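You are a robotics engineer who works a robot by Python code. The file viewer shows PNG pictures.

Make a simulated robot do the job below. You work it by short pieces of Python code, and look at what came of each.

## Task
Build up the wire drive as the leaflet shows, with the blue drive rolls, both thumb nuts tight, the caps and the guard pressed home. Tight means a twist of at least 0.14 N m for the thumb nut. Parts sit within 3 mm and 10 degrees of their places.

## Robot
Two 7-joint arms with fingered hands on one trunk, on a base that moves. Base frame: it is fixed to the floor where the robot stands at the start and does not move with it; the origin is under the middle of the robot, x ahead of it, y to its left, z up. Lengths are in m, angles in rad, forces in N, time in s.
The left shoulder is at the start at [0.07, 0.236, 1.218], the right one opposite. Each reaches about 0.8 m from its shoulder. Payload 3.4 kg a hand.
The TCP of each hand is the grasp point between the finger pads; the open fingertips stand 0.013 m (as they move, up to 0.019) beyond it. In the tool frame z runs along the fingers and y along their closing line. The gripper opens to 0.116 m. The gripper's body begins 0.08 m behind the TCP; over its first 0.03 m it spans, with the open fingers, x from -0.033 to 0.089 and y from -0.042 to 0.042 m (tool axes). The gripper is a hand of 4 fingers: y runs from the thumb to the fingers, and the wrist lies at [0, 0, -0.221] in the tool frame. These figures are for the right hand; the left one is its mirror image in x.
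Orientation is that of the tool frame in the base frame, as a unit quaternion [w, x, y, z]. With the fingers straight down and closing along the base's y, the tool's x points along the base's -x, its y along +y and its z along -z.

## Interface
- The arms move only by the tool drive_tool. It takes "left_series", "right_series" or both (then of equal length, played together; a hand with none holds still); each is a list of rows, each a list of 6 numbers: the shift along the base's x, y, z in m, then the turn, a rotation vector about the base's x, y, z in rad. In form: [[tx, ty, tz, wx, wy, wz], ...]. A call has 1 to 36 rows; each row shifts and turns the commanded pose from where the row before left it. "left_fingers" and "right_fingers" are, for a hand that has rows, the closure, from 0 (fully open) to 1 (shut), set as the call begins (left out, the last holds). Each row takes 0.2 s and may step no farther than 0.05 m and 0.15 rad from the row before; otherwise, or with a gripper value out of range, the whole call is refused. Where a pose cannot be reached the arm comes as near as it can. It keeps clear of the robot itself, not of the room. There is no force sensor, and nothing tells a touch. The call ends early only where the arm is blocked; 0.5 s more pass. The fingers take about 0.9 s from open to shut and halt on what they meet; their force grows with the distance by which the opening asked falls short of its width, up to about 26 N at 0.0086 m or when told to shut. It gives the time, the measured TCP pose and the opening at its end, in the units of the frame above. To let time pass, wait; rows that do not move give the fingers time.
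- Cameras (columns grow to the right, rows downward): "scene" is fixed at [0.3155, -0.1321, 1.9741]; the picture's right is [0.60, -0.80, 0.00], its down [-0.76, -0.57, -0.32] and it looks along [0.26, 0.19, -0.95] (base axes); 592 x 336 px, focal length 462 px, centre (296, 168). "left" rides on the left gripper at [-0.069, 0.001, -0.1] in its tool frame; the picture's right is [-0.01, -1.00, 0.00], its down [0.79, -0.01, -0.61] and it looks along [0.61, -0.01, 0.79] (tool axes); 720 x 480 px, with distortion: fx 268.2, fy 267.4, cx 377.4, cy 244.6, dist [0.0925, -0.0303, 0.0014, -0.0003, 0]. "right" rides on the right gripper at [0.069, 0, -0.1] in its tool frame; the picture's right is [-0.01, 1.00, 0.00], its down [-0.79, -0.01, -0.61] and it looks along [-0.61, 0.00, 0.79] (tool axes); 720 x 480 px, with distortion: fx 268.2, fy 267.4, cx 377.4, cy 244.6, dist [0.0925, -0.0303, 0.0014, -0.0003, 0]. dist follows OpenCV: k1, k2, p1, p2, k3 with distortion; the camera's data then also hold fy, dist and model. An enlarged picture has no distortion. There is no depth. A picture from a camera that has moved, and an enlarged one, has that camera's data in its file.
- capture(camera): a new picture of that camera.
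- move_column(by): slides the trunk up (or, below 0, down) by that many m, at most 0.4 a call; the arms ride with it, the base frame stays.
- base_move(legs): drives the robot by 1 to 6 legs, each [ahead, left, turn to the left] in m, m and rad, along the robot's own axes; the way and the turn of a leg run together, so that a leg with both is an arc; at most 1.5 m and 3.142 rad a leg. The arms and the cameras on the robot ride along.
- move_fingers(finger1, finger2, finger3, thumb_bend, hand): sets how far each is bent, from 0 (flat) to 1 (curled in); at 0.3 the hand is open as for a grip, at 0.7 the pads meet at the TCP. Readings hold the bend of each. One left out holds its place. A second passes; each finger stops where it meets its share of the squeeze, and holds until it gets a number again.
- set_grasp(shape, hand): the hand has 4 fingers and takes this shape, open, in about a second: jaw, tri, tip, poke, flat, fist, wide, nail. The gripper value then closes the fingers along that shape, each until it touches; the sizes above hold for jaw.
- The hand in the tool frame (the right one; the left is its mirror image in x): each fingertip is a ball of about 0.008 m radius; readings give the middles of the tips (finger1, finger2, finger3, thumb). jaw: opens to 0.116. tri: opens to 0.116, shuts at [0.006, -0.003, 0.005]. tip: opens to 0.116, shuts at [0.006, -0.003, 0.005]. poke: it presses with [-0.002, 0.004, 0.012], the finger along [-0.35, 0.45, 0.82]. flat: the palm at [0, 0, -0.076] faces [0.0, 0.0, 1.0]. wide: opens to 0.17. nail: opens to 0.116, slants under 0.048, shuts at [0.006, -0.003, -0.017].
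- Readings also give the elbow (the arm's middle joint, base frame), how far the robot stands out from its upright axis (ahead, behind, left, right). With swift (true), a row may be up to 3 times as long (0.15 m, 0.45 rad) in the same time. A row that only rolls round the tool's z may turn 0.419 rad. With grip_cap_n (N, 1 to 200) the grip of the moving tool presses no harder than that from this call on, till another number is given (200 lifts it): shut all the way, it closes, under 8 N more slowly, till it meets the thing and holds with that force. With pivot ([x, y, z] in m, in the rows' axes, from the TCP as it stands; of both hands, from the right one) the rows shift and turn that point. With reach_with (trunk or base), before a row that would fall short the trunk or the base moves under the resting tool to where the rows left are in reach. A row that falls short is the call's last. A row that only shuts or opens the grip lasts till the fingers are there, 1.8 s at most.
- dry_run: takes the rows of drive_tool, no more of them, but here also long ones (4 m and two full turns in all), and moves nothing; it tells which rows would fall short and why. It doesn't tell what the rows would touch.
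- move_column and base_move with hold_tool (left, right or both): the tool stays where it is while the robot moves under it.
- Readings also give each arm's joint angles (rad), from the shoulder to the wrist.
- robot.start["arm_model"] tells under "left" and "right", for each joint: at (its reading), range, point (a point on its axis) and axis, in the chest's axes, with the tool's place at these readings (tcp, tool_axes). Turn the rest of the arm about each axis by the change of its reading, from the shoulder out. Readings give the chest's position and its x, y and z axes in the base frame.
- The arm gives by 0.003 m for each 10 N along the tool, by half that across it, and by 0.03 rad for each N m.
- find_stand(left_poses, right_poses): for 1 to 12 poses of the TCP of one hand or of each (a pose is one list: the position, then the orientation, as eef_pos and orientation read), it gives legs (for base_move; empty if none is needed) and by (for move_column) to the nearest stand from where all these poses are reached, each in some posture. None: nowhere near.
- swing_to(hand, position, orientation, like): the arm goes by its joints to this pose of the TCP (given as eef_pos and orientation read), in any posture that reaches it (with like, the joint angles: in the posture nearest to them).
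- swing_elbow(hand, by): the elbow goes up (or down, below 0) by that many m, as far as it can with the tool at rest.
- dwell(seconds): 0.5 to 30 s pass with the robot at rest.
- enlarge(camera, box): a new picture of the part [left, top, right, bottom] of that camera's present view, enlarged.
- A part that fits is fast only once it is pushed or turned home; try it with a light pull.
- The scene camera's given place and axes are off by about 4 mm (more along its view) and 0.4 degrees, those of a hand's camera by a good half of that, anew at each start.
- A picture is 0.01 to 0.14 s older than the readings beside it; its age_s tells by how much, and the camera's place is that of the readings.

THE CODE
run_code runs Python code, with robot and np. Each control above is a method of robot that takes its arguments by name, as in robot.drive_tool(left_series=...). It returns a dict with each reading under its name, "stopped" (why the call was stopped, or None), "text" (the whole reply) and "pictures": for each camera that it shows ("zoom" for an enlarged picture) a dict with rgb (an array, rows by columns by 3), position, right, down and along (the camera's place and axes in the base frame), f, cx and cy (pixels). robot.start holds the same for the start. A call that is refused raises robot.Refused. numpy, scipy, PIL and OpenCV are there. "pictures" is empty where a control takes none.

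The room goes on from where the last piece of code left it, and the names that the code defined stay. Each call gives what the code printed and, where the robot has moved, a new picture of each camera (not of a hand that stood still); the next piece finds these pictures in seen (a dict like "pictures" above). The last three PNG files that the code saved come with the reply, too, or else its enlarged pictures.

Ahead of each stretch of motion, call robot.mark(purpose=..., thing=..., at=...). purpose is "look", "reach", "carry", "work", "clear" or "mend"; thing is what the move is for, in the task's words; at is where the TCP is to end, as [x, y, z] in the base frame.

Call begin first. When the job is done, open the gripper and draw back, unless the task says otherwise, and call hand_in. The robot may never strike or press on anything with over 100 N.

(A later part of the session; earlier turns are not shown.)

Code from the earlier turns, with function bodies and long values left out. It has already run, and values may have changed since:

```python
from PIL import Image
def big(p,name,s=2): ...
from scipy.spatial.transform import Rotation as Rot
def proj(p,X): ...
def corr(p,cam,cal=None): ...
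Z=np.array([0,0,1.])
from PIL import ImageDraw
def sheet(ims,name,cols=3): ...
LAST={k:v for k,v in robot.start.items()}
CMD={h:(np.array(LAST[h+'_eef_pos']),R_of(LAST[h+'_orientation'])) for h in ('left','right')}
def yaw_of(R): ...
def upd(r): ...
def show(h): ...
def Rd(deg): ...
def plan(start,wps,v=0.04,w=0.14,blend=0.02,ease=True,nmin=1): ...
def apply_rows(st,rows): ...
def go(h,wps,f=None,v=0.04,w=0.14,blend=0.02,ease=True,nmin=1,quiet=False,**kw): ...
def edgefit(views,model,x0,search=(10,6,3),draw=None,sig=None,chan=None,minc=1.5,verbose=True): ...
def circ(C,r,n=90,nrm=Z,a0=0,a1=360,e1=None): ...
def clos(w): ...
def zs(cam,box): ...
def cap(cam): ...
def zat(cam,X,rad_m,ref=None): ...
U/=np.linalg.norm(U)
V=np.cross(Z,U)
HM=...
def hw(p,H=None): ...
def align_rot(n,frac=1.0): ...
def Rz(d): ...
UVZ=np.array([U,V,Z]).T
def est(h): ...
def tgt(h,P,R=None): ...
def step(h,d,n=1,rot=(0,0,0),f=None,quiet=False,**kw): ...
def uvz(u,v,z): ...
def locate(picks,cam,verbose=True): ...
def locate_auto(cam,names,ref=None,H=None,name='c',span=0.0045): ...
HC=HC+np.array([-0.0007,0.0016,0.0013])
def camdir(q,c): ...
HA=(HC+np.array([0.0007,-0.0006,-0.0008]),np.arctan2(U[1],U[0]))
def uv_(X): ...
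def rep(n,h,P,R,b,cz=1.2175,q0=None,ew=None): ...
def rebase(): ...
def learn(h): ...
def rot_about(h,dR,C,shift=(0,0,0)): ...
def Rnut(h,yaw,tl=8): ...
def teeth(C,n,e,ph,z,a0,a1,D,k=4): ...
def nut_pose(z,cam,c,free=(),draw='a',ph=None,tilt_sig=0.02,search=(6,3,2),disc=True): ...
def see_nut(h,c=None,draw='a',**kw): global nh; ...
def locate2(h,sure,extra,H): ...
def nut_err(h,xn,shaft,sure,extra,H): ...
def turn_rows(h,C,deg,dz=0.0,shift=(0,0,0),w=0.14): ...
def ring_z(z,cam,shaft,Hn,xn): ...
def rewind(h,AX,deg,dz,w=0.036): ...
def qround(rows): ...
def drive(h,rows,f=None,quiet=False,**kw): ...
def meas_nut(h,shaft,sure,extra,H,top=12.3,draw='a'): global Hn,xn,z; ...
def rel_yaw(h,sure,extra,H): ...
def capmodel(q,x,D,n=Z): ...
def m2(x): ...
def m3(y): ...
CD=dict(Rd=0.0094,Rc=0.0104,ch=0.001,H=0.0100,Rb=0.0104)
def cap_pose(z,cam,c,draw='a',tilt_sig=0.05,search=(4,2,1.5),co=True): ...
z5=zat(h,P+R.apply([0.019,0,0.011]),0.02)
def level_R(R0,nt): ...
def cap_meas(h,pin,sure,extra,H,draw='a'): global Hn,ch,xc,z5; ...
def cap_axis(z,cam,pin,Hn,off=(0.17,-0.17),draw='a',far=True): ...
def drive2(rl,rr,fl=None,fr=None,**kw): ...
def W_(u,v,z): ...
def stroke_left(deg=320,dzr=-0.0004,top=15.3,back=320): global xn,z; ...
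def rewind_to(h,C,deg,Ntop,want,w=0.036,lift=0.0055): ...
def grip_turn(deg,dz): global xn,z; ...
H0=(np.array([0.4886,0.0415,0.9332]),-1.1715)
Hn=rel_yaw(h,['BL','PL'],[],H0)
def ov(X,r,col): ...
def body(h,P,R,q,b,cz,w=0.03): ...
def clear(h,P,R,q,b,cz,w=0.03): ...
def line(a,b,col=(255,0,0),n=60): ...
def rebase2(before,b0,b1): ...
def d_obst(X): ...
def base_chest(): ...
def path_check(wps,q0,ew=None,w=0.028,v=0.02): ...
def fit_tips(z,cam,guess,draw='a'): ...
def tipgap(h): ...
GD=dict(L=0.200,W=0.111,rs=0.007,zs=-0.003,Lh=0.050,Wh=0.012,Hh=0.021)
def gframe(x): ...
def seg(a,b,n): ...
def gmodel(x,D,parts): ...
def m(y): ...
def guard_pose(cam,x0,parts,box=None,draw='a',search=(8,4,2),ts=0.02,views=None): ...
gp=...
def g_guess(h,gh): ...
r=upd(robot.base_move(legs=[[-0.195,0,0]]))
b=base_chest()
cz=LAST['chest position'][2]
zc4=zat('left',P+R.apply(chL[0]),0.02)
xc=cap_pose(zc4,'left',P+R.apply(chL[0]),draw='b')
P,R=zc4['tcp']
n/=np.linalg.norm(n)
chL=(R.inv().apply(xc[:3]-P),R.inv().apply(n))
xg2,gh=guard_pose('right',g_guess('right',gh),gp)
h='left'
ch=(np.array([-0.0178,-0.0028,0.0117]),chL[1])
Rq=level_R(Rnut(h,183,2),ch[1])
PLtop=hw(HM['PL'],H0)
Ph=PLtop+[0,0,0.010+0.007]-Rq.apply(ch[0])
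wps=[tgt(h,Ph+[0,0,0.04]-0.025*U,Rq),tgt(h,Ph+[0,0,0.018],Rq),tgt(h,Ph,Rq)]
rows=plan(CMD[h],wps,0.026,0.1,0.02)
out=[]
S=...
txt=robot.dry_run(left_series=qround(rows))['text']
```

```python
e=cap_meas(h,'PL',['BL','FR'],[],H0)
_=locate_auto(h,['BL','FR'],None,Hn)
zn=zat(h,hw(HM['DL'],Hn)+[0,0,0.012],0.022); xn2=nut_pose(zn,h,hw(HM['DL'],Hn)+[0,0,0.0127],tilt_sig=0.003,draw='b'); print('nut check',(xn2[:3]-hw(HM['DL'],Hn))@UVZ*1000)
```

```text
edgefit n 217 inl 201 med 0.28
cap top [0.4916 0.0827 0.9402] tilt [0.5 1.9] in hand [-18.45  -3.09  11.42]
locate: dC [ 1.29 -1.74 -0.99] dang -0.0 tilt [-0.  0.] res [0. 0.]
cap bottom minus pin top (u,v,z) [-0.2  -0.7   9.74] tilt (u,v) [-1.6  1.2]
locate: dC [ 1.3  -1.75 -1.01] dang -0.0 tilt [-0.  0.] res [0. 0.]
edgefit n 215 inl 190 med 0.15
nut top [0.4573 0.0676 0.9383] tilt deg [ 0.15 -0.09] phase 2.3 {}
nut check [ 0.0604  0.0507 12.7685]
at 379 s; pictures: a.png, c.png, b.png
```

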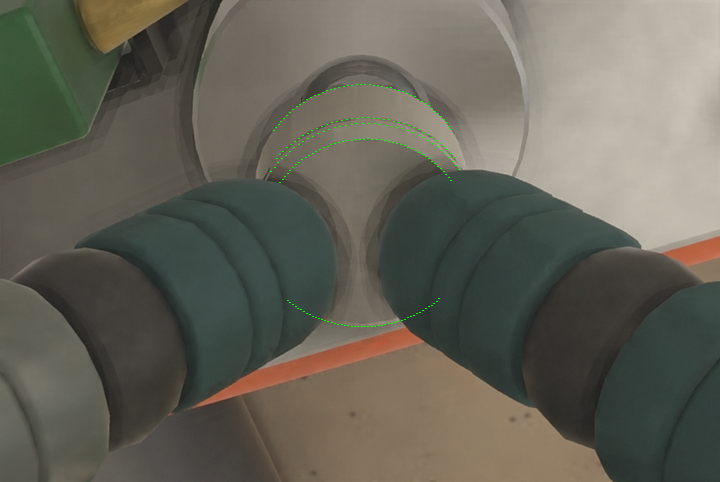

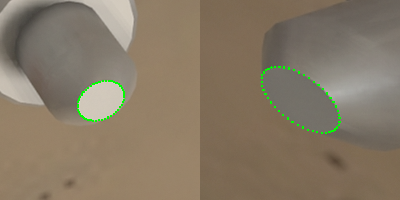

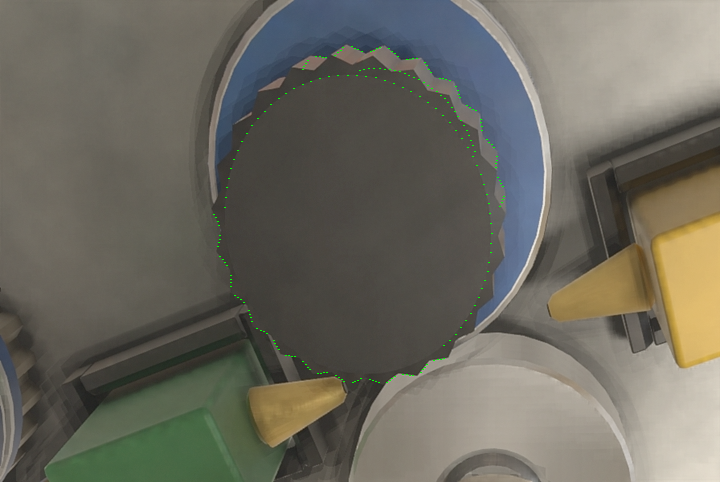

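```python
n=np.array([xc[3],xc[4],1.]); n/=np.linalg.norm(n); bt=xc[:3]-CD['H']*n
go(h,[rot_about(h,align_rot(n,0.8),bt,uvz(0.2,0.6,-7.3))],v=0.0025,w=0.02)
e=cap_meas(h,'PL',['BL','FR'],[],Hn)
```

```text
t 380.9 left P [0.5092 0.0799 0.9438] yaw -177.0 err mm [-1.  0. -0.] rot deg [-0.51 -0.16 -0.02] w 0.0081 stopped None
   q [1.901, -0.127, -1.948, 1.388, -1.185, 1.222, 2.599] elbow [0.3116, 0.3061, 1.2554]
   tips [[-0.019, 0.0067, 0.0023], [0.0194, 0.0081, 0.0038], [0.0186, -0.0052, 0.0043], [-0.0182, -0.0132, 0.0029]] bend [0.71, 0.7, 0.71, 0.65]
edgefit n 211 inl 197 med 0.26
cap top [0.4935 0.0829 0.9312] tilt [-0.7  1.6] in hand [-17.2   -3.48  13.13]
locate: dC [ 0.93 -1.01  0.31] dang -0.03 tilt [ 0. -0.] res [0. 0.]
cap bottom minus pin top (u,v,z) [ 1.19  1.36 -0.56] tilt (u,v) [-1.8 -0. ]
at 381 s; pictures: scene, left, a.png
```

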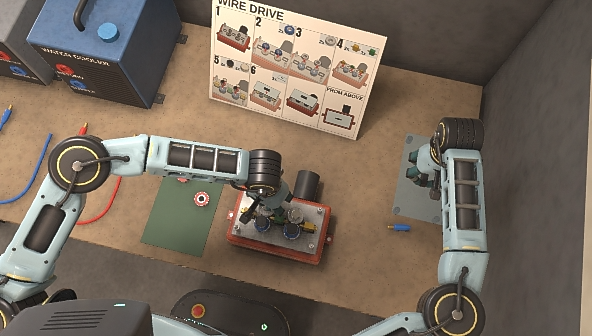

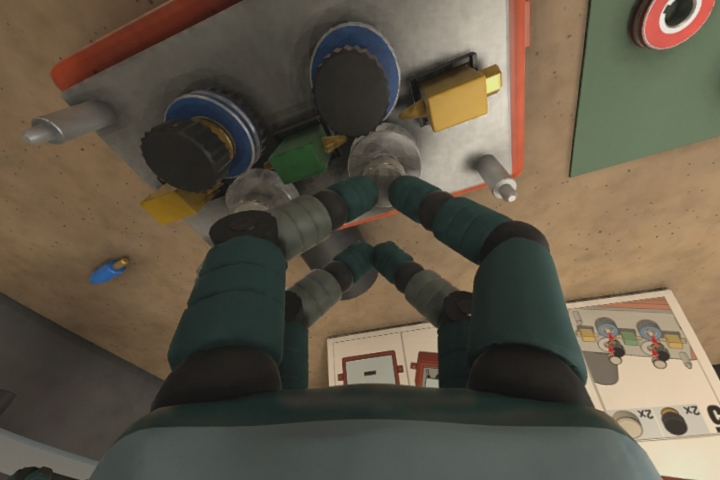

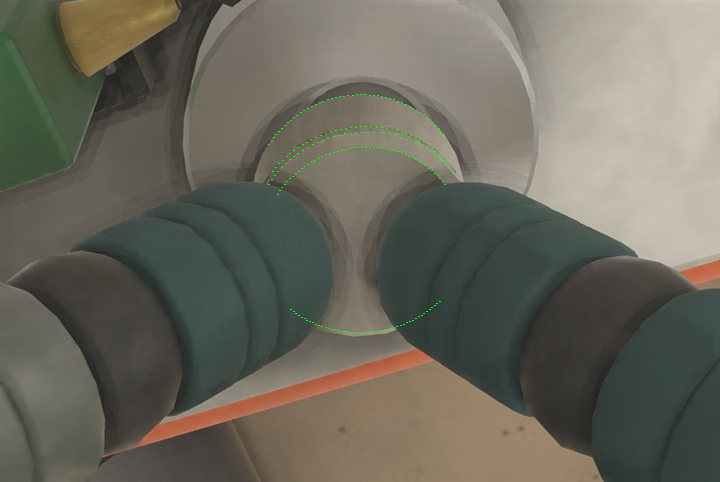

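```python
def cap_fixed(z,cam,x0,zt=0.0114,ts=0.02,draw='a'):
    q=corr(z,cam); P,R=z['tcp']; c0=x0[:3]; e=camdir(q,c0)
    # slide along the view ray to the wanted depth
    vd=c0-q['position']; t=(zt-R.inv().apply(c0-P)[2])/R.inv().apply(vd)[2]; c0=c0+t*vd; t0=R.inv().apply(c0-P)
    def m(x):
        C=P+R.apply([x[0],x[1],zt]); n=np.array([x[2],x[3],1.]); n/=np.linalg.norm(n); D=CD
        return [(circ(C,D['Rd'],50,n,-50,50,e),0),(circ(C-D['ch']*n,D['Rc'],20,n,168,192,e),0),(circ(C-D['H']*n,D['Rb'],60,n,-70,70,e),0),(circ(C-D['ch']*n,D['Rc'],40,n,-55,55,e),0),(circ(C-0.0020*n,0.0105,40,n,-55,55,e),0)]
    x=edgefit([q],m,np.r_[t0[:2],x0[3:5]*0.5],search=(3,2),draw=draw,sig=[1,1,ts,ts],minc=0.3)
    return np.r_[P+R.apply([x[0],x[1],zt]),x[2:]]
def cap_meas2(h,pin,sure,H,zt=0.0114,loc=True):
    global xc,ch,Hn,z5
    P,R=est(h); c=P+R.apply(ch[0]); z5=zat(h,c,0.02); xc=cap_pose(z5,h,c,draw=None); xc=cap_fixed(z5,h,xc,zt)
    P,R=z5['tcp']; n=np.array([xc[3],xc[4],1.]); n/=np.linalg.norm(n); ch=(R.inv().apply(xc[:3]-P),R.inv().apply(n))
    Hn=locate2(h,sure,[],H); e=(xc[:3]-CD['H']*n-hw(HM[pin],Hn))@UVZ*1000
    print('fixed: in hand',(ch[0]*1000).round(2),'cap bottom minus pin top',e.round(2),'tilt (u,v)',np.degrees(n@UVZ)[:2].round(1)); return e
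e=cap_meas2(h,'PL',['BL','FR'],Hn)
```

```text
edgefit n 218 inl 201 med 0.26
cap top [0.4929 0.0828 0.9327] tilt [-1.2  1.4] in hand [-17.78  -3.42  11.6 ]
edgefit n 206 inl 190 med 0.28
locate: dC [ 1.49 -0.09 -1.27] dang -0.19 tilt [ 0.0004 -0.    ] res [0.01 0.01]
fixed: in hand [-17.85  -3.4   11.4 ] cap bottom minus pin top [ 1.58 -0.2   2.73] tilt (u,v) [-1.7 -0.6]
at 381 s; pictures: a.png
```

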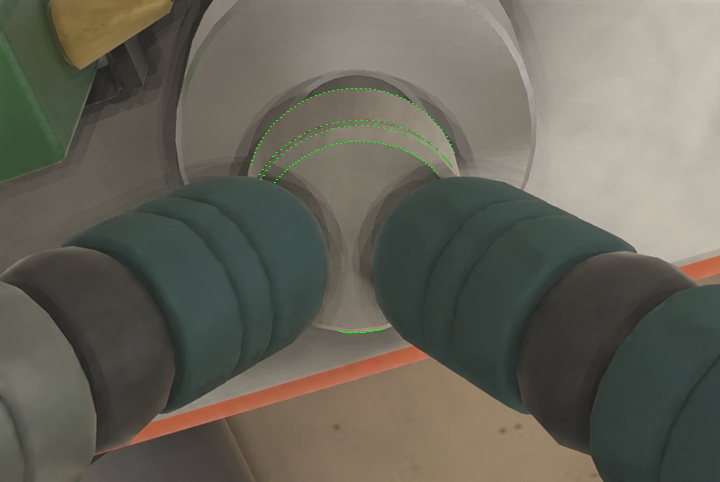

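```python
Ha,pk=locate_auto(h,['BL','FR'],None,Hn)
zn=zat(h,hw(HM['DL'],Hn)+[0,0,0.012],0.022); xn2=nut_pose(zn,h,hw(HM['DL'],Hn)+[0,0,0.0127],tilt_sig=0.002,draw=None); print('nut check',(xn2[:3]-hw(HM['DL'],Ha))@UVZ*1000)
zn_=zat(h,hw(HM['DR'],Hn)+[0,0,0.008],0.022); xn3=nut_pose(zn_,h,hw(HM['DR'],Hn)+[0,0,0.0127],tilt_sig=0.002,draw='b'); print('nut2 check',(xn3[:3]-hw(HM['DR'],Ha))@UVZ*1000)
def px(z_,X): return proj(corr(z_,h),X)[0]
HM['NL']=(-36,-19,6.45); HM['NR']=(36,-19,6.45)
Hb=locate(pk+[(zn,'NL',*px(zn,xn2[:3])),(zn_,'NR',*px(zn_,xn3[:3]))],h)
n=np.array([xc[3],xc[4],1.]); n/=np.linalg.norm(n)
for H_ in (Ha,Hb): print((xc[:3]-CD['H']*n-hw(HM['PL'],H_))@UVZ*1000)
```

```text
locate: dC [ 0.94 -1.    0.33] dang -0.03 tilt [ 0. -0.] res [0. 0.]
edgefit n 218 inl 191 med 0.2
nut top [0.4569 0.0682 0.9397] tilt deg [ 0.22 -0.05] phase 2.3 {}
nut check [ 0.188  -0.0656 12.8092]
edgefit n 222 inl 192 med 0.28
nut top [0.4848 0.0019 0.9396] tilt deg [-0.3   0.26] phase 13.5 {}
nut2 check [ 0.1175  0.007  12.6594]
locate: dC [ 0.94 -1.1   0.35] dang 0.0 tilt [0.0011 0.0003] res [0.04 0.03 0.09 0.06]
[1.0017 0.7561 1.1266]
[0.9194 0.8157 1.1152]
at 381 s; pictures: c.png, b.png
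```

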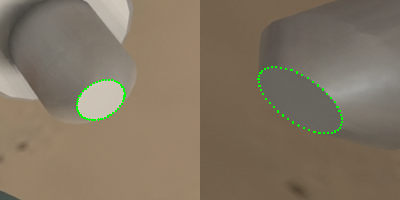

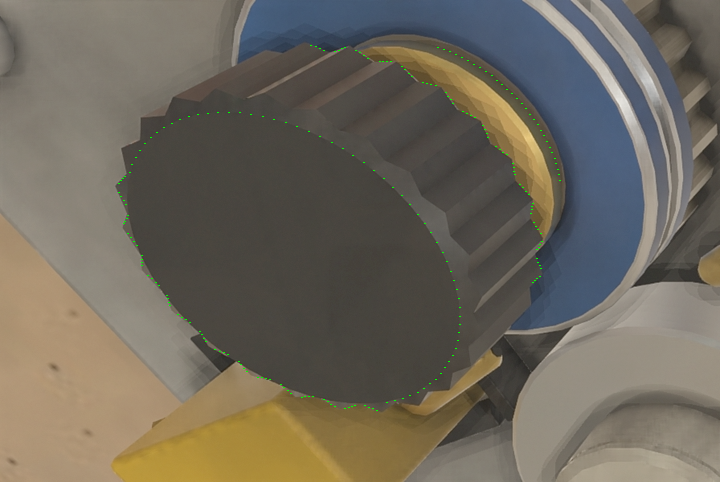

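```python
def loc_nuts(h,posts,H):
    pk=locate_auto(h,posts,None,H,name=None,span=0.0025)[1] if posts else []
    for nm,sh in (('NL','DL'),('NR','DR')):
        c=hw(HM[nm],H); z_=zat(h,c-[0,0,0.003],0.022); x_=nut_pose(z_,h,c,tilt_sig=0.002,draw=None); pk.append((z_,nm,*proj(corr(z_,h),x_[:3])[0]))
    return locate(pk,h)
def cap_meas2(h,pin,posts,H,zt=0.0114):
    global xc,ch,Hn,z5
    P,R=est(h); c=P+R.apply(ch[0]); z5=zat(h,c,0.02); xc=cap_pose(z5,h,c,draw=None); xc=cap_fixed(z5,h,xc,zt)
    P,R=z5['tcp']; n=np.array([xc[3],xc[4],1.]); n/=np.linalg.norm(n); ch=(R.inv().apply(xc[:3]-P),R.inv().apply(n))
    Hn=loc_nuts(h,posts,H); e=(xc[:3]-CD['H']*n-hw(HM[pin],Hn))@UVZ*1000
    print('fixed: in hand',(ch[0]*1000).round(2),'cap bottom minus pin top',e.round(2),'tilt (u,v)',np.degrees(n@UVZ)[:2].round(1)); return e
step(h,uvz(-0.7,-0.6,-0.3))
e=cap_meas2(h,'PL',['BL','FR'],Hb)
```

```text
t 381.4 left P [0.5089 0.0802 0.9439] yaw -177.0 err mm [-0.5 -0.1  0.4] rot deg [-0.51 -0.16 -0.02] w 0.0081 stopped None
   q [1.901, -0.126, -1.948, 1.389, -1.185, 1.22, 2.601] elbow [0.3116, 0.3061, 1.2554]
   tips [[-0.019, 0.0067, 0.0023], [0.0194, 0.0081, 0.0038], [0.0186, -0.0052, 0.0043], [-0.0182, -0.0132, 0.0029]] bend [0.71, 0.7, 0.71, 0.65]
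edgefit n 221 inl 205 med 0.24
cap top [0.4927 0.0833 0.9307] tilt [-1.1  1.4] in hand [-17.14  -3.48  13.33]
edgefit n 201 inl 178 med 0.34
locate: dC [ 0.4  -0.82  0.05] dang -0.03 tilt [ 0.0001 -0.    ] res [0. 0.]
edgefit n 211 inl 190 med 0.19
nut top [0.4563 0.0684 0.9395] tilt deg [ 0.14 -0.05] phase 2.3 {}
edgefit n 222 inl 193 med 0.28
nut top [0.4842 0.0022 0.9393] tilt deg [-0.2   0.24] phase 13.5 {}
locate: dC [ 0.4  -0.92  0.06] dang -0.0 tilt [0.0011 0.0004] res [0.04 0.03 0.08 0.05]
fixed: in hand [-17.89  -3.43  11.4 ] cap bottom minus pin top [0.62 0.72 1.1 ] tilt (u,v) [-2. -1.]
at 381 s; pictures: scene, a.png
```

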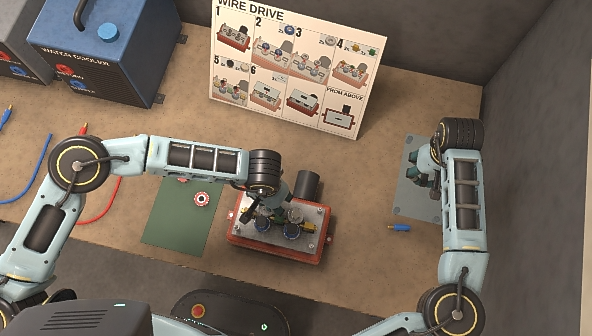

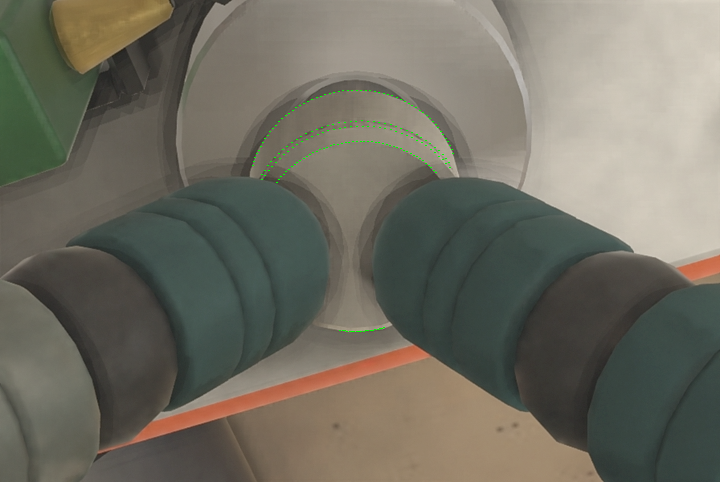

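```python
d=uvz(-0.2,-0.3,0)
drive(h,[[d[0],d[1],-0.0010,0,0,0],[0,0,-0.0015,0,0,0],[0,0,-0.0015,0,0,0],[0,0,-0.0010,0,0,0]])
e=cap_meas2(h,'PL',['BL'],Hn)
```

```text
t 382.6 left P [0.508  0.0799 0.9381] yaw -177.0 err mm [-1.  -0.5 -0.4] rot deg [-0.51 -0.16 -0.02] w 0.0081 stopped None
   q [1.895, -0.124, -1.955, 1.398, -1.192, 1.21, 2.608] elbow [0.3088, 0.3078, 1.2536]
   tips [[-0.019, 0.0067, 0.0023], [0.0194, 0.0081, 0.0038], [0.0186, -0.0052, 0.0043], [-0.0182, -0.0132, 0.0029]] bend [0.71, 0.7, 0.71, 0.65]
edgefit n 218 inl 195 med 0.32
cap top [0.4905 0.0831 0.9302] tilt [-2.9  0.8] in hand [-18.8   -3.27   8.82]
edgefit n 207 inl 192 med 0.26
locate: dC [ 1.47 -1.1   0.18] dang -0.01 tilt [ 0. -0.] res [0.]
edgefit n 217 inl 196 med 0.16
nut top [0.4574 0.0683 0.9394] tilt deg [ 0.07 -0.03] phase 2.2 {}
edgefit n 225 inl 184 med 0.35
nut top [0.4853 0.002  0.9393] tilt deg [-0.11  0.22] phase 13.4 {}
locate: dC [ 1.51 -1.1   0.  ] dang 0.0 tilt [ 0.0014 -0.    ] res [0.03 0.05 0.03]
fixed: in hand [-17.81  -3.33  11.4 ] cap bottom minus pin top [-0.16 -0.44 -3.84] tilt (u,v) [-1.6 -1.5]
at 383 s; pictures: scene, left, a.png
```

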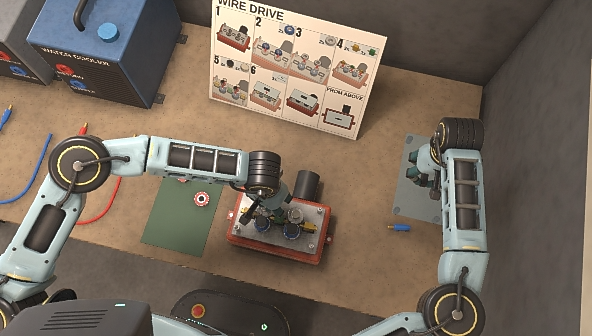

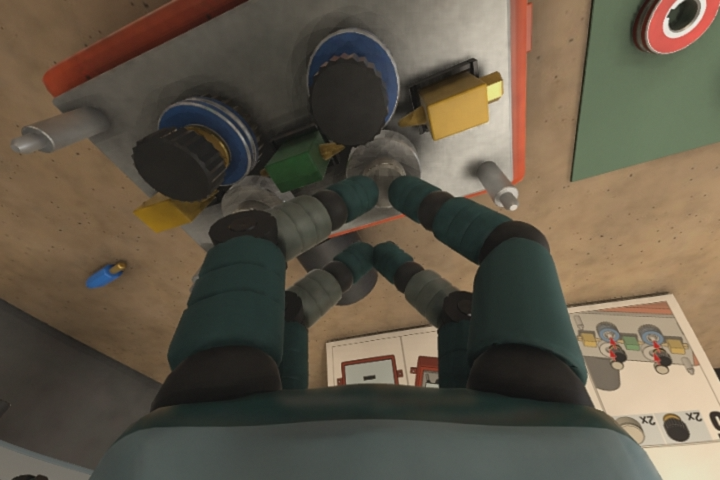

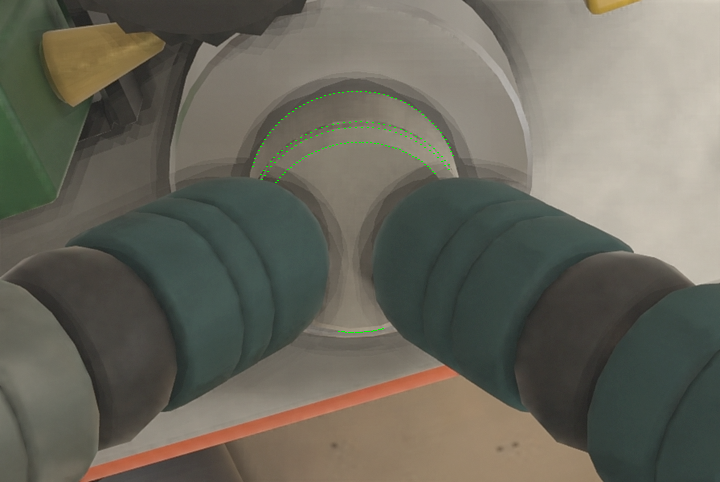

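```python
robot.mark(purpose='work',thing='cap',at=[float(v) for v in est(h)[0]-[0,0,0.003]])
drive(h,[[0,0,-0.0015,0,0,0]]*5+[[0,0,-0.001,0,0,0],[0,0,-0.0005,0,0,0],[0]*6])
e=cap_meas2(h,'PL',['BL'],(Hn[0]-[0,0,0.0058],Hn[1]))
x=cap_axis(z5,h,'PL',Hn,off=(0,0),far=False,draw='b')
```

```text
t 384.5 left P [0.5075 0.08   0.9352] yaw -176.9 err mm [-1.5 -0.4  5.7] rot deg [-0.07  0.19  0.1 ] w 0.0101 stopped None
   q [1.887, -0.134, -1.96, 1.382, -1.192, 1.215, 2.604] elbow [0.3094, 0.3043, 1.2489]
   tips [[-0.019, 0.0067, 0.0023], [0.0183, 0.007, 0.004], [0.02, -0.0036, 0.0046], [-0.0182, -0.0132, 0.0029]] bend [0.71, 0.71, 0.72, 0.65]
edgefit n 221 inl 210 med 0.24
cap top [0.4923 0.0833 0.9184] tilt [-1.9 -0.5] in hand [-17.05  -3.39  11.69]
edgefit n 209 inl 178 med 0.38
locate: dC [-0.6  -3.02 -2.28] dang 0.0 tilt [-0.0001  0.    ] res [0.]
edgefit n 216 inl 193 med 0.14
nut top [0.4573 0.0685 0.9336] tilt deg [ 0.1  -0.08] phase 2.3 {}
edgefit n 225 inl 183 med 0.36
nut top [0.4852 0.0022 0.9337] tilt deg [-0.23  0.38] phase 13.4 {}
locate: dC [ 1.45 -0.9  -5.67] dang 0.03 tilt [0.0003 0.0001] res [0.01 0.03 0.02]
fixed: in hand [-17.19  -3.37  11.4 ] cap bottom minus pin top [-0.03  0.12 -7.07] tilt (u,v) [-0.4 -1.5]
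edgefit n 167 inl 113 med 0.62
cap bottom minus pin top -7.55 side -0.0
at 384 s; pictures: scene, left, a.png, b.png
```

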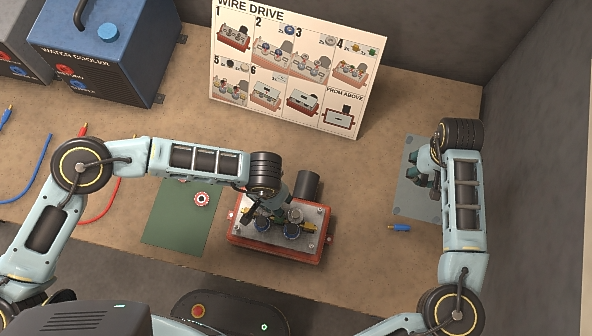

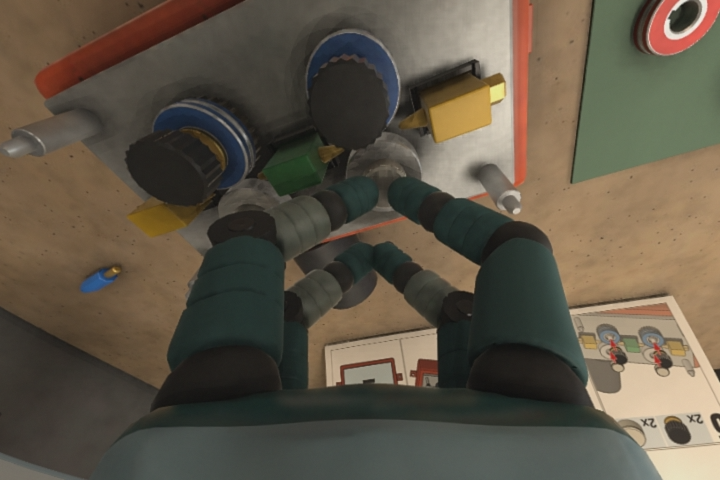

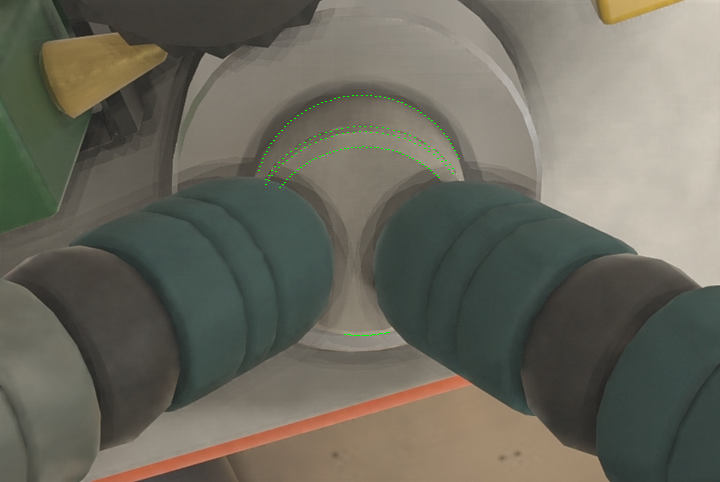

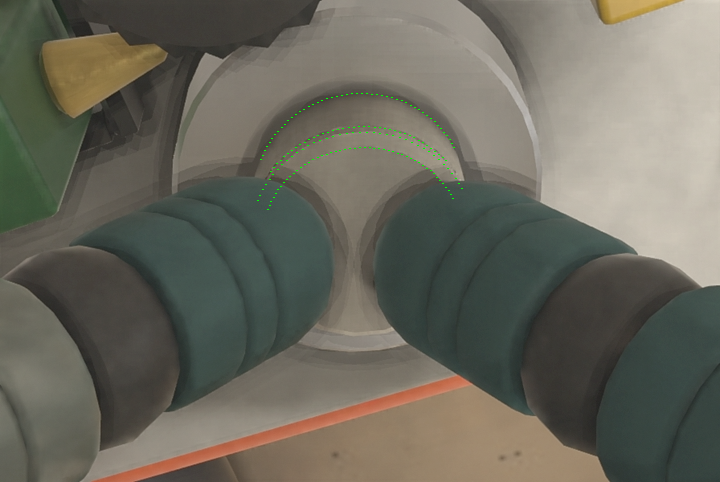

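```python
drive(h,[[0,0,0.003,0,0,0],[0,0,0.003,0,0,0],[0,0,0.0012,0,0,0],[0,0,0.0008,0,0,0]])
Hn=loc_nuts(h,['BL'],(Hn[0]+[0,0,0.007],Hn[1]))
z5=zat(h,hw(HM['PL'],Hn)+[0,0,0.003],0.02); x=cap_axis(z5,h,'PL',Hn,off=(0,0.2),far=False,draw='b'); print(tipgap(h))
P,R=est(h); print('cap top in hand if it stayed',R.inv().apply(hw(HM['PL'],Hn)+[0,0,0.003]-P)*1000)
```

```text
t 385.3 left P [0.5077 0.0802 0.9357] yaw -176.9 err mm [-1.3 -0.2 -1.8] rot deg [-0.07  0.19  0.1 ] w 0.0099 stopped None
   q [1.892, -0.131, -1.96, 1.391, -1.194, 1.213, 2.609] elbow [0.3079, 0.3051, 1.2517]
   tips [[-0.019, 0.0067, 0.0023], [0.0183, 0.007, 0.004], [0.02, -0.0036, 0.0046], [-0.018, -0.0124, 0.0026]] bend [0.71, 0.71, 0.72, 0.65]
locate: dC [ 1.88 -0.48  0.81] dang -0.01 tilt [ 0. -0.] res [0.]
edgefit n 217 inl 192 med 0.16
nut top [0.4572 0.0683 0.9412] tilt deg [ 0.14 -0.03] phase 2.2 {}
edgefit n 225 inl 188 med 0.3
nut top [0.4851 0.0019 0.9411] tilt deg [-0.35  0.46] phase 13.4 {}
locate: dC [ 1.3  -1.13  1.8 ] dang 0.0 tilt [0.0004 0.0001] res [0.01 0.02 0.01]
edgefit n 173 inl 140 med 0.49
cap bottom minus pin top -7.53 side 0.05
19.099999999999998
cap top in hand if it stayed [-17.215   -3.0793  11.8089]
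at 385 s; pictures: scene, b.png
```

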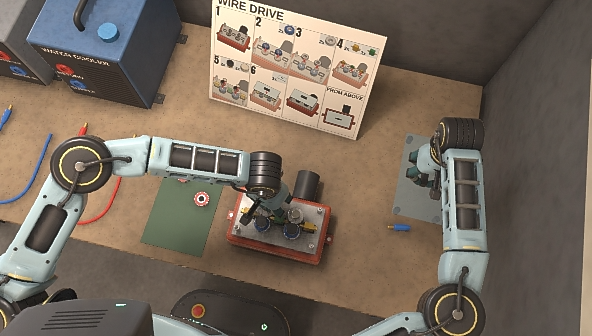

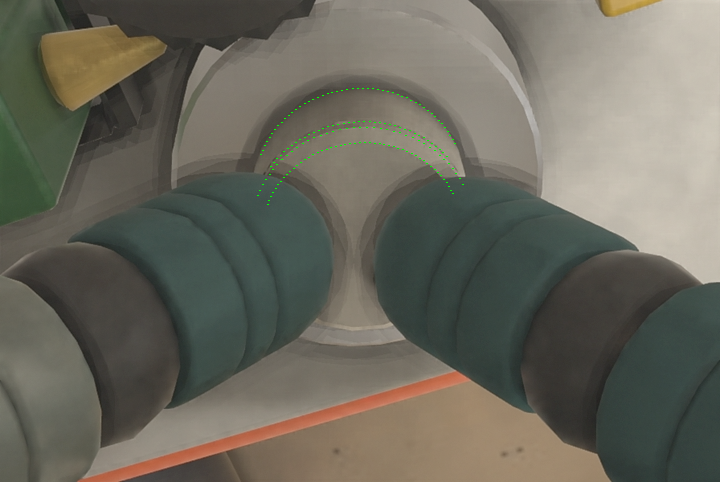

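```python
Pk=W_(-0.10,0.466,1.0); Rk=Rnut(h,113,8)
robot.mark(purpose='clear',thing='cap',at=[float(v) for v in Pk])
drive(h,[[0]*6,[0,0,0.001,0,0,0],[0,0,0.006,0,0,0],[0,0,0.015,0,0,0],[0,0,0.018,0,0,0]],f=clos(0.018),grip_cap_n=200,quiet=True)
P0,R0=CMD[h]
wps=[tgt(h,W_(0.07,0.495,1.0),Rnut(h,172,3)),tgt(h,Pk,Rk)]
rows=plan(CMD[h],wps,0.03,0.13,0.02); txt=robot.dry_run(left_series=qround(rows))['text']; assert txt.startswith('every row'),txt
drive(h,rows,f=clos(0.075)); learn(h)
big(zat('scene',HC,0.11),'b',1.8); big(zat('left',HC-[0,0,0.015],0.085),'a',1.6)
```

```text
t 390.5 left P [0.3884 0.2723 1.0003] yaw 113.0 err mm [-2.2 -0.2  1.5] rot deg [-0.19  0.02 -0.04] w 0.0753 stopped None
   q [1.991, 0.843, -1.866, 2.138, -1.274, 1.312, 1.216] elbow [0.1485, 0.5039, 1.2504]
   tips [[-0.0196, 0.045, 0.0052], [0.0183, 0.0453, 0.0053], [0.0188, -0.0446, 0.0043], [-0.0177, -0.045, 0.0046]] bend [0.44, 0.44, 0.44, 0.44]
at 391 s; pictures: scene, left, b.png, a.png
```

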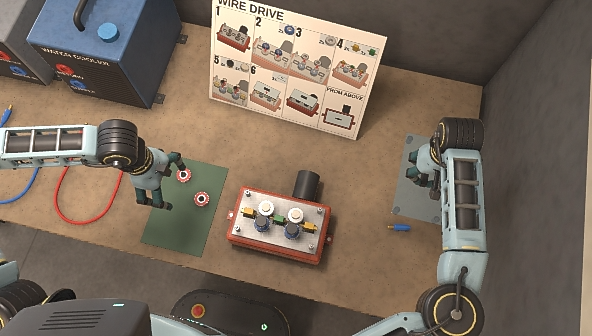

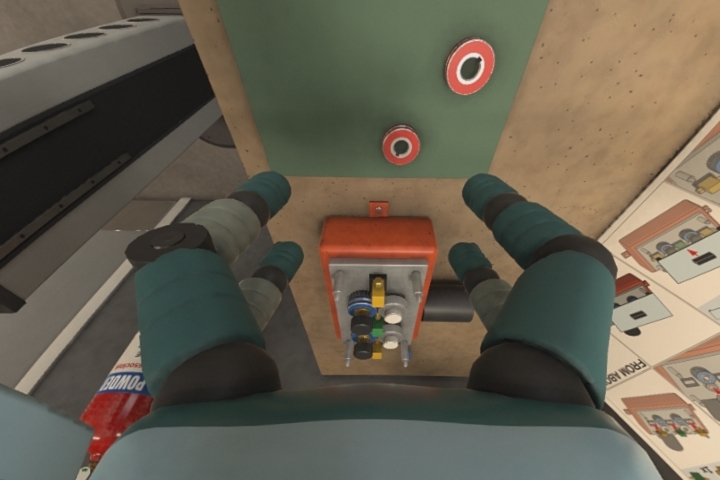

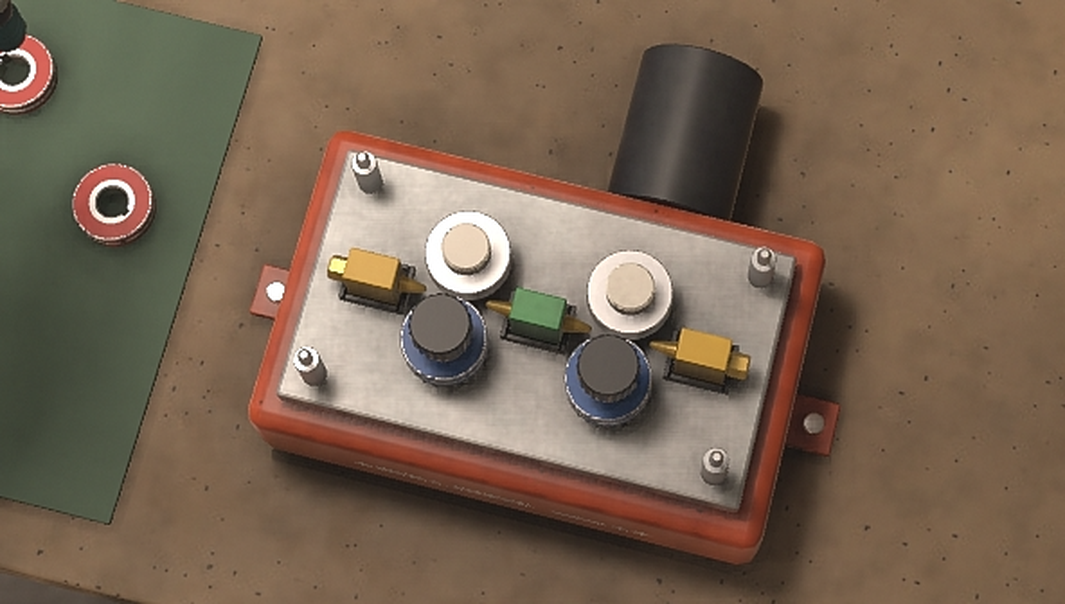

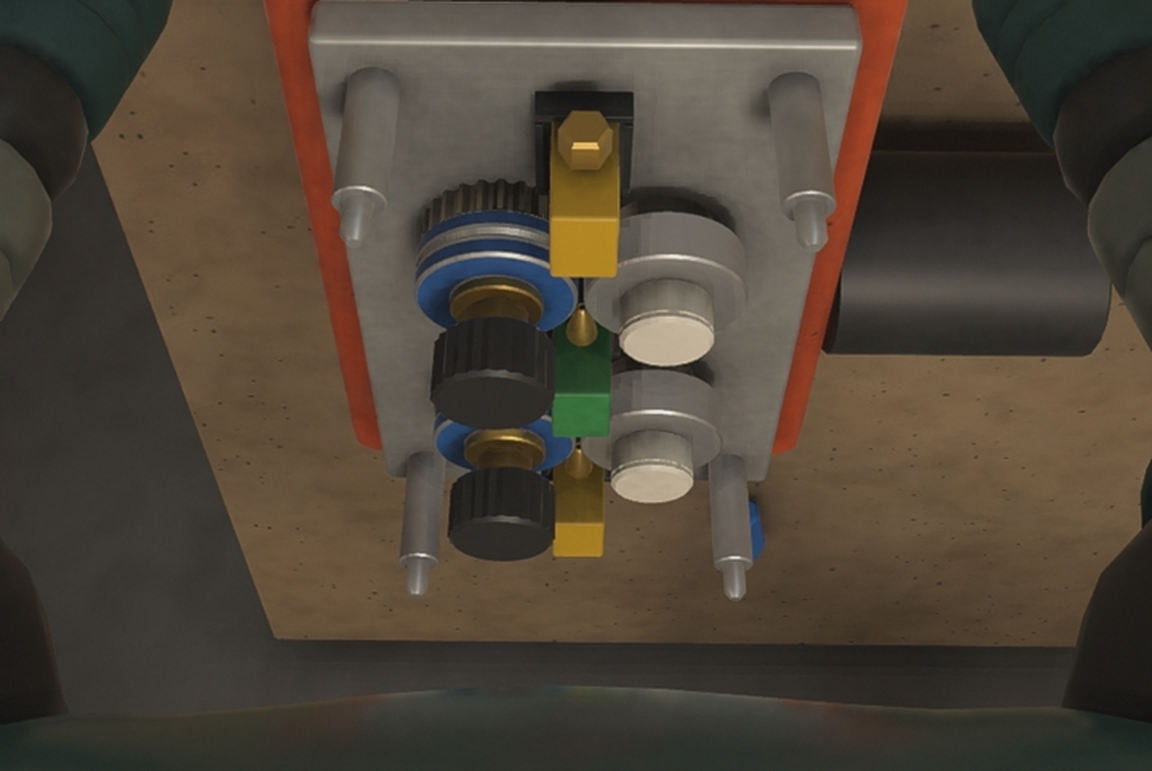

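```python
za=zat('left',hw((-36,0,-12),H0),0.04); zb_=zat('left',hw((36,0,-12),H0),0.04)
sheet([Image.fromarray(za['rgb'][::-1,::-1]),Image.fromarray(zb_['rgb'][::-1,::-1])],'a',2)
big(zs('scene',[245,65,365,140]),'b',2.2)
HL=locate2('left',['FL','BL','FR','BR'],[],H0)
for pin,z_ in (('PL',za),('PR',zb_)):
    x_=cap_pose(z_,'left',hw(HM[pin],HL)+[0,0,0.003],draw=None,tilt_sig=0.003); print(pin,((x_[:3]-hw(HM[pin],HL))@UVZ*1000).round(2)); cap_axis(z_,'left',pin,HL,off=(0,0),draw=None)
```

```text
locate: dC [ 1.65 -0.9  -0.51] dang 0.01 tilt [-0.0008 -0.0006] res [0.01 0.01 0.02 0.03]
edgefit n 228 inl 223 med 0.13
cap top [0.491  0.086  0.9261] tilt [-0.3  1. ] in hand [198.79 -20.24 103.06]
PL [-3.1  -0.35  5.12]
edgefit n 226 inl 182 med 0.3
cap bottom minus pin top -6.78 side 0.11
edgefit n 229 inl 229 med 0.13
cap top [0.5191 0.0196 0.9257] tilt [-0.5  1.2] in hand [270.14 -20.17 113.55]
PR [-2.98 -0.22  4.8 ]
edgefit n 224 inl 182 med 0.28
cap bottom minus pin top -6.73 side 0.05
at 391 s; pictures: a.png, b.png
```

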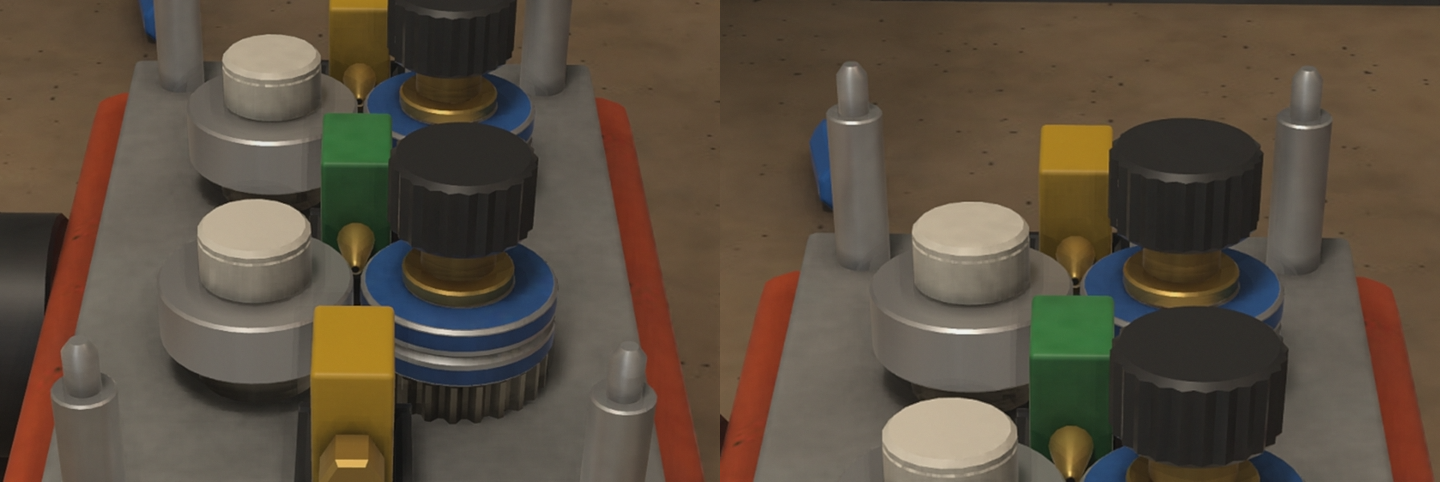

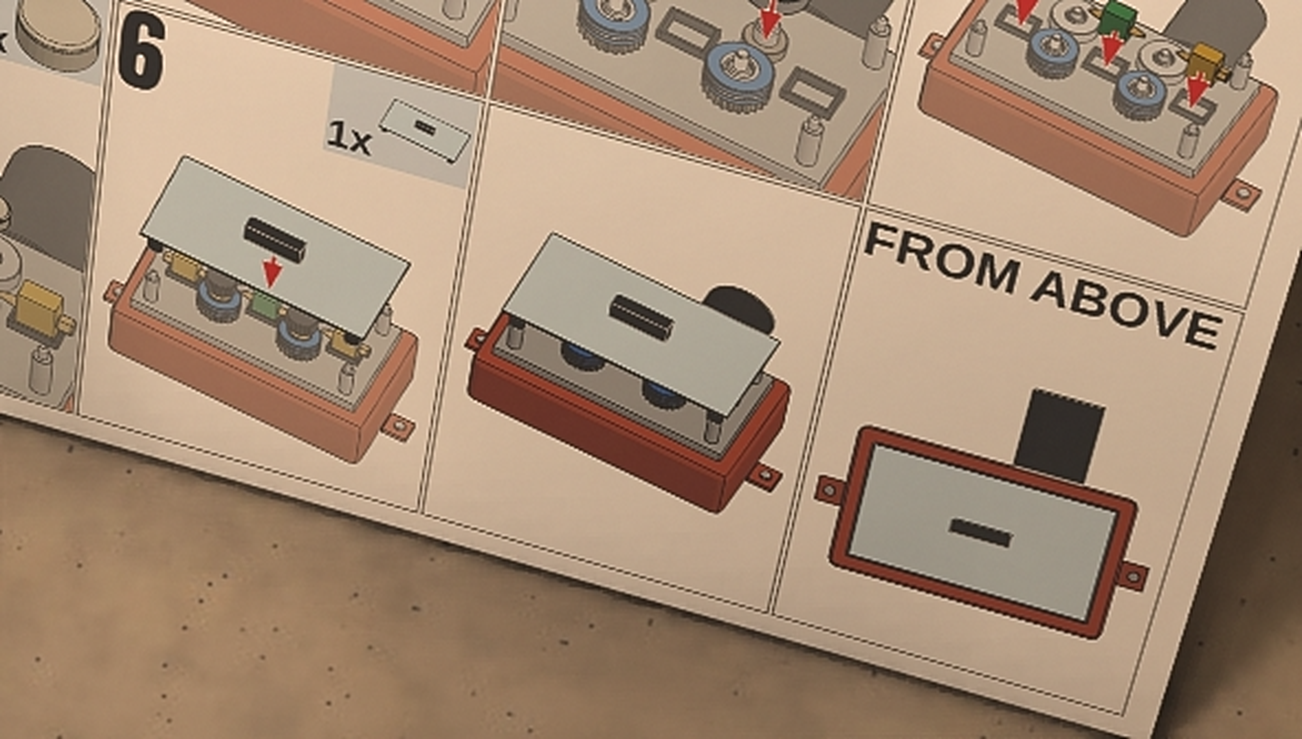

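```python
h='right'
xg2,gh=guard_pose(h,g_guess(h,gh),gp,draw=None)
angH=H0[1]+np.pi   # long axis, pointing left
Rgt=Rot.from_euler('z',np.arctan2(U[1],U[0])+np.pi)
Rq=Rgt*gh[1].inv(); print(yaw_of(Rq),np.degrees((Rq*Rd(yaw_of(Rq)).inv()).as_rotvec()))
Hc=np.array([0.4884,0.0420,0.9325])
Ph=Hc+[0,0,0.0225+0.008]-Rq.apply(gh[0]); print(Ph)
robot.mark(purpose='carry',thing='guard',at=[float(v) for v in Ph-[0,0,0.018]])
wps=[tgt(h,Ph+[0,0,0.028]+0.03*U+0.015*V,Rz(-6)*Rq),tgt(h,Ph+[0,0,0.018],Rq),tgt(h,Ph,Rq)]
rows=plan(CMD[h],wps,0.026,0.11,0.02); print(len(rows))
S=CMD[h]; out=[]
for r_ in rows:
    S=apply_rows(S,[r_]); out.append(np.r_[(S[0]+S[1].apply(gh[0])-Hc)@UVZ*1000-[0,0,22.5],yaw_of(S[1])])
print(np.round(out))
txt=robot.dry_run(right_series=qround(rows))['text']; print(txt[:60]); assert txt.startswith('every row')
drive(h,rows); learn(h)
za=zat('left',hw((-88,0,5),HL),0.06); big(dict(rgb=za['rgb'][::-1,::-1]),'a',2)
```

```text
edgefit n 184 inl 174 med 0.32
guard [ 0.7515 -0.1704  0.9794] ang 22.63 tilt [0.19 0.59] in hand [-0.19  0.   15.66] [-0.23  0.6   0.51]
113.3198504705564 [0.641  0.0239 0.0012]
[0.4885 0.0417 0.9787]
18
[[290. 156.  25.  26.]
 [272. 146.  26.  31.]
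 [253. 136.  26.  37.]
 [234. 126.  27.  43.]
 [215. 116.  28.  49.]
 [197. 105.  29.  55.]
 [178.  95.  30.  61.]
 [159.  85.  30.  67.]
 [141.  75.  31.  73.]
 [122.  65.  32.  78.]
 [103.  55.  33.  84.]
 [ 84.  45.  34.  90.]
 [ 66.  34.  34.  96.]
 [ 47.  24.  35. 102.]
 [ 27.  13.  34. 108.]
 [  7.   3.  25. 112.]
 [  0.   0.  14. 113.]
 [  0.   0.   8. 113.]]
every row is in reach
right fingertips at the last pose, as 
t 394.6 right P [0.4871 0.0402 0.982 ] yaw 113.3 err mm [-1.4 -1.5  3.3] rot deg [ 0.06 -0.21  0.03] w 0.0094 stopped None
   q [1.751, 0.86, -1.67, 2.162, -1.457, 1.524, 1.306] elbow [0.4992, -0.2665, 1.2099]
   tips [[0.0185, 0.0123, 0.0037], [-0.0189, 0.0119, 0.0042], [-0.0192, -0.0122, 0.0049], [0.0197, -0.0111, 0.0043]] bend [0.67, 0.68, 0.68, 0.67]
at 395 s; pictures: scene, right, a.png
```

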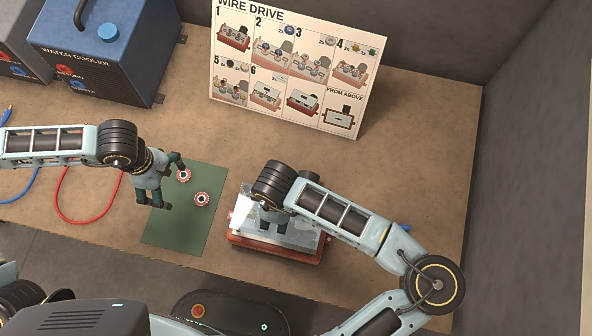

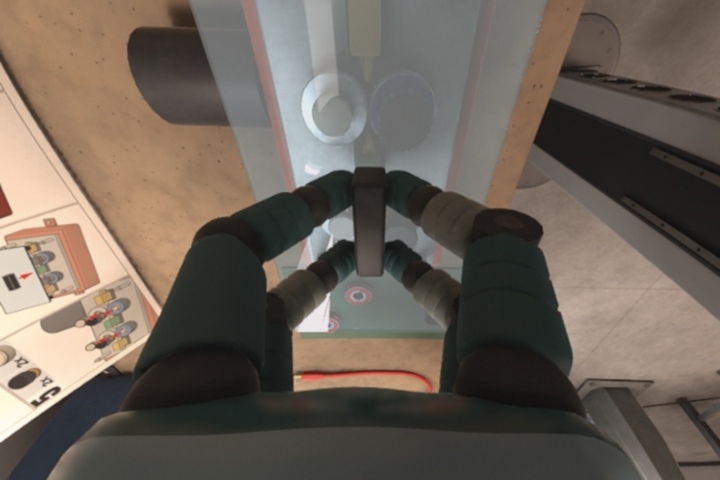

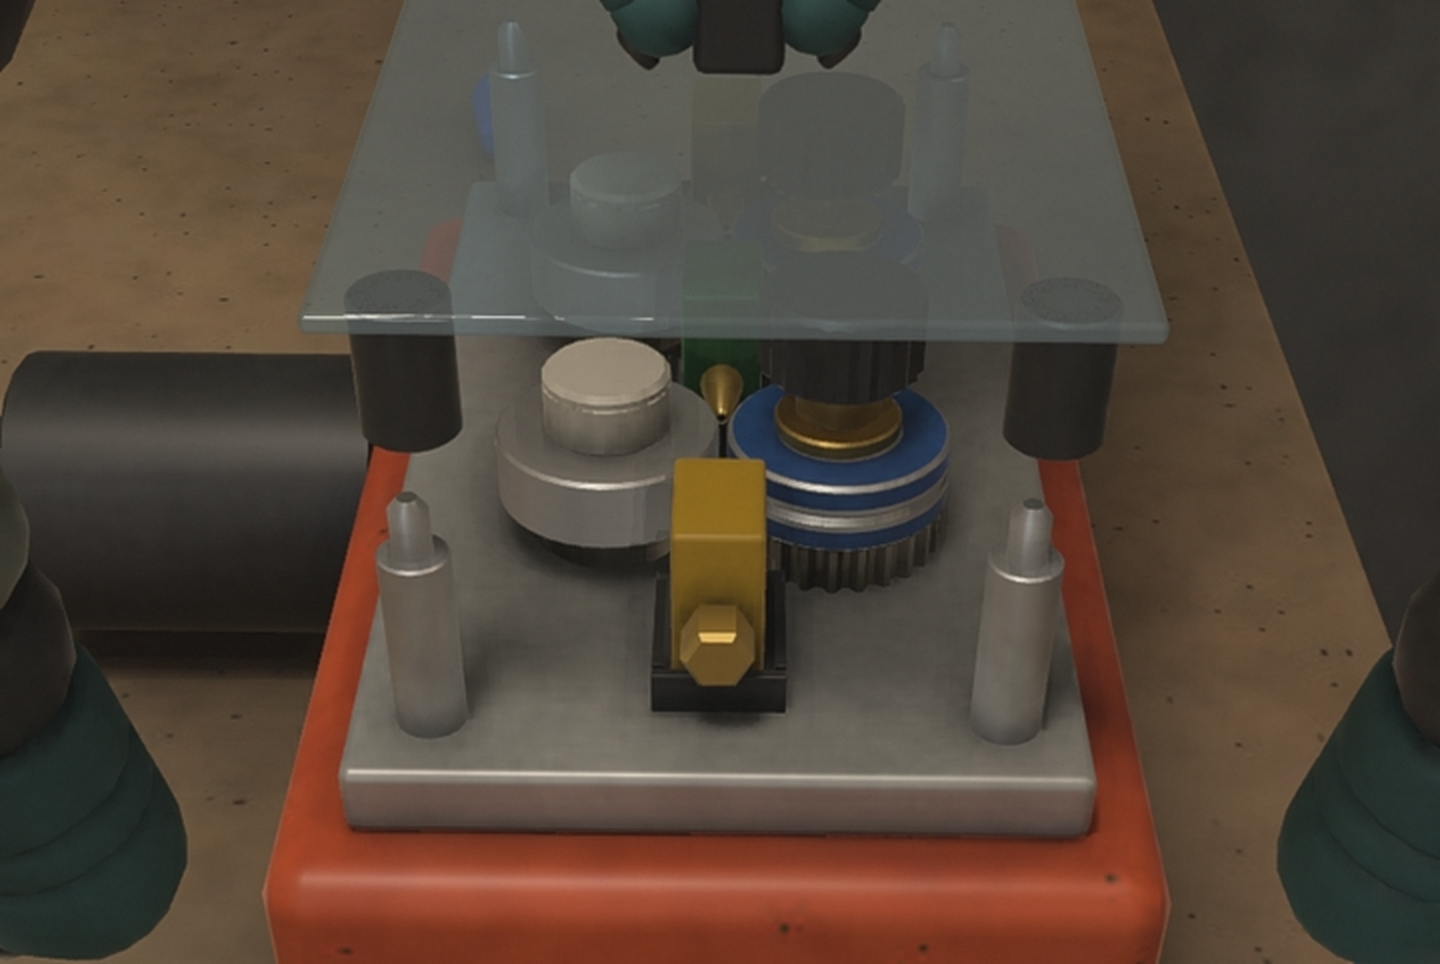

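```python
GD.update(zb=-0.0215,t=0.003)
def gside(x,D,q,socks,edges=True,far_end=False):
    C,R=gframe(x); M=[]; T=lambda A: C+R.apply(np.array(A,float)); n=R.apply(Z)
    for sx,sy,what in socks:
        c=T((sx*0.088,sy*0.044,D['zs'])); cb=T((sx*0.088,sy*0.044,D['zb'])); e=q['position']-c; e-=n*(e@n); e/=np.linalg.norm(e); s=np.cross(n,e)
        if 't' in what: M.append((circ(c,D['rs'],40,n,95,265,e),0))
        if 'b' in what: M.append((circ(cb,D['rs'],40,n,-80,80,e),0))
        if 's' in what:
            for k in (1,-1): M.append((seg(c+0.45*(cb-c)+k*s*D['rs'],cb+k*s*D['rs'],20),0))
    if edges:
        L,Wd=D['L']/2,D['W']/2
        for k in (1,-1): M.append((T(seg((-0.95*L,k*Wd,-0.0005),(0.95*L,k*Wd,-0.0005),80)),0))
        M.append((T(seg((L,-0.6*Wd,-D['t']+0.0003),(L,0.6*Wd,-D['t']+0.0003),40)),0))
    return M
zg=zat('left',hw((-30,0,14),HL),0.075); big(dict(rgb=zg['rgb']),'b',2)
x0=g_guess(h,gh); x0[2]+=0.002; print(x0,np.degrees(x0[3]))
def grel(x,H):
    C,R=gframe(x); out=[]
    for nm,sx,sy in (('FL',1,1),('BL',1,-1),('FR',-1,1),('BR',-1,-1)):
        out.append((C+R.apply([sx*0.088,sy*0.044,GD['zb']])-hw(HM[nm],H))@UVZ*1000)
    out=np.array(out); print('socket bottom minus pin tip FL,BL,FR,BR\n',out.round(2),'\n mean',out.mean(0).round(2),'dyaw',round((np.degrees(x[3]-H[1])+90)%180-90,2)); return out
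qa=corr(za,'left'); qg=corr(zg,'left')
I=Image.fromarray(za['rgb']); D=ImageDraw.Draw(I)
for a,_ in gside(x0,GD,qa,[(1,1,'tbs'),(1,-1,'tbs')]):
    for u,v in proj(qa,a): D.point((u,v),fill=(0,255,0))
I.resize((1440,964)).save('a.png')
```

```text
[ 0.4877  0.0413  0.9667  1.969  -0.0001  0.    ] 112.81481821055074
at 395 s; pictures: b.png, a.png
```

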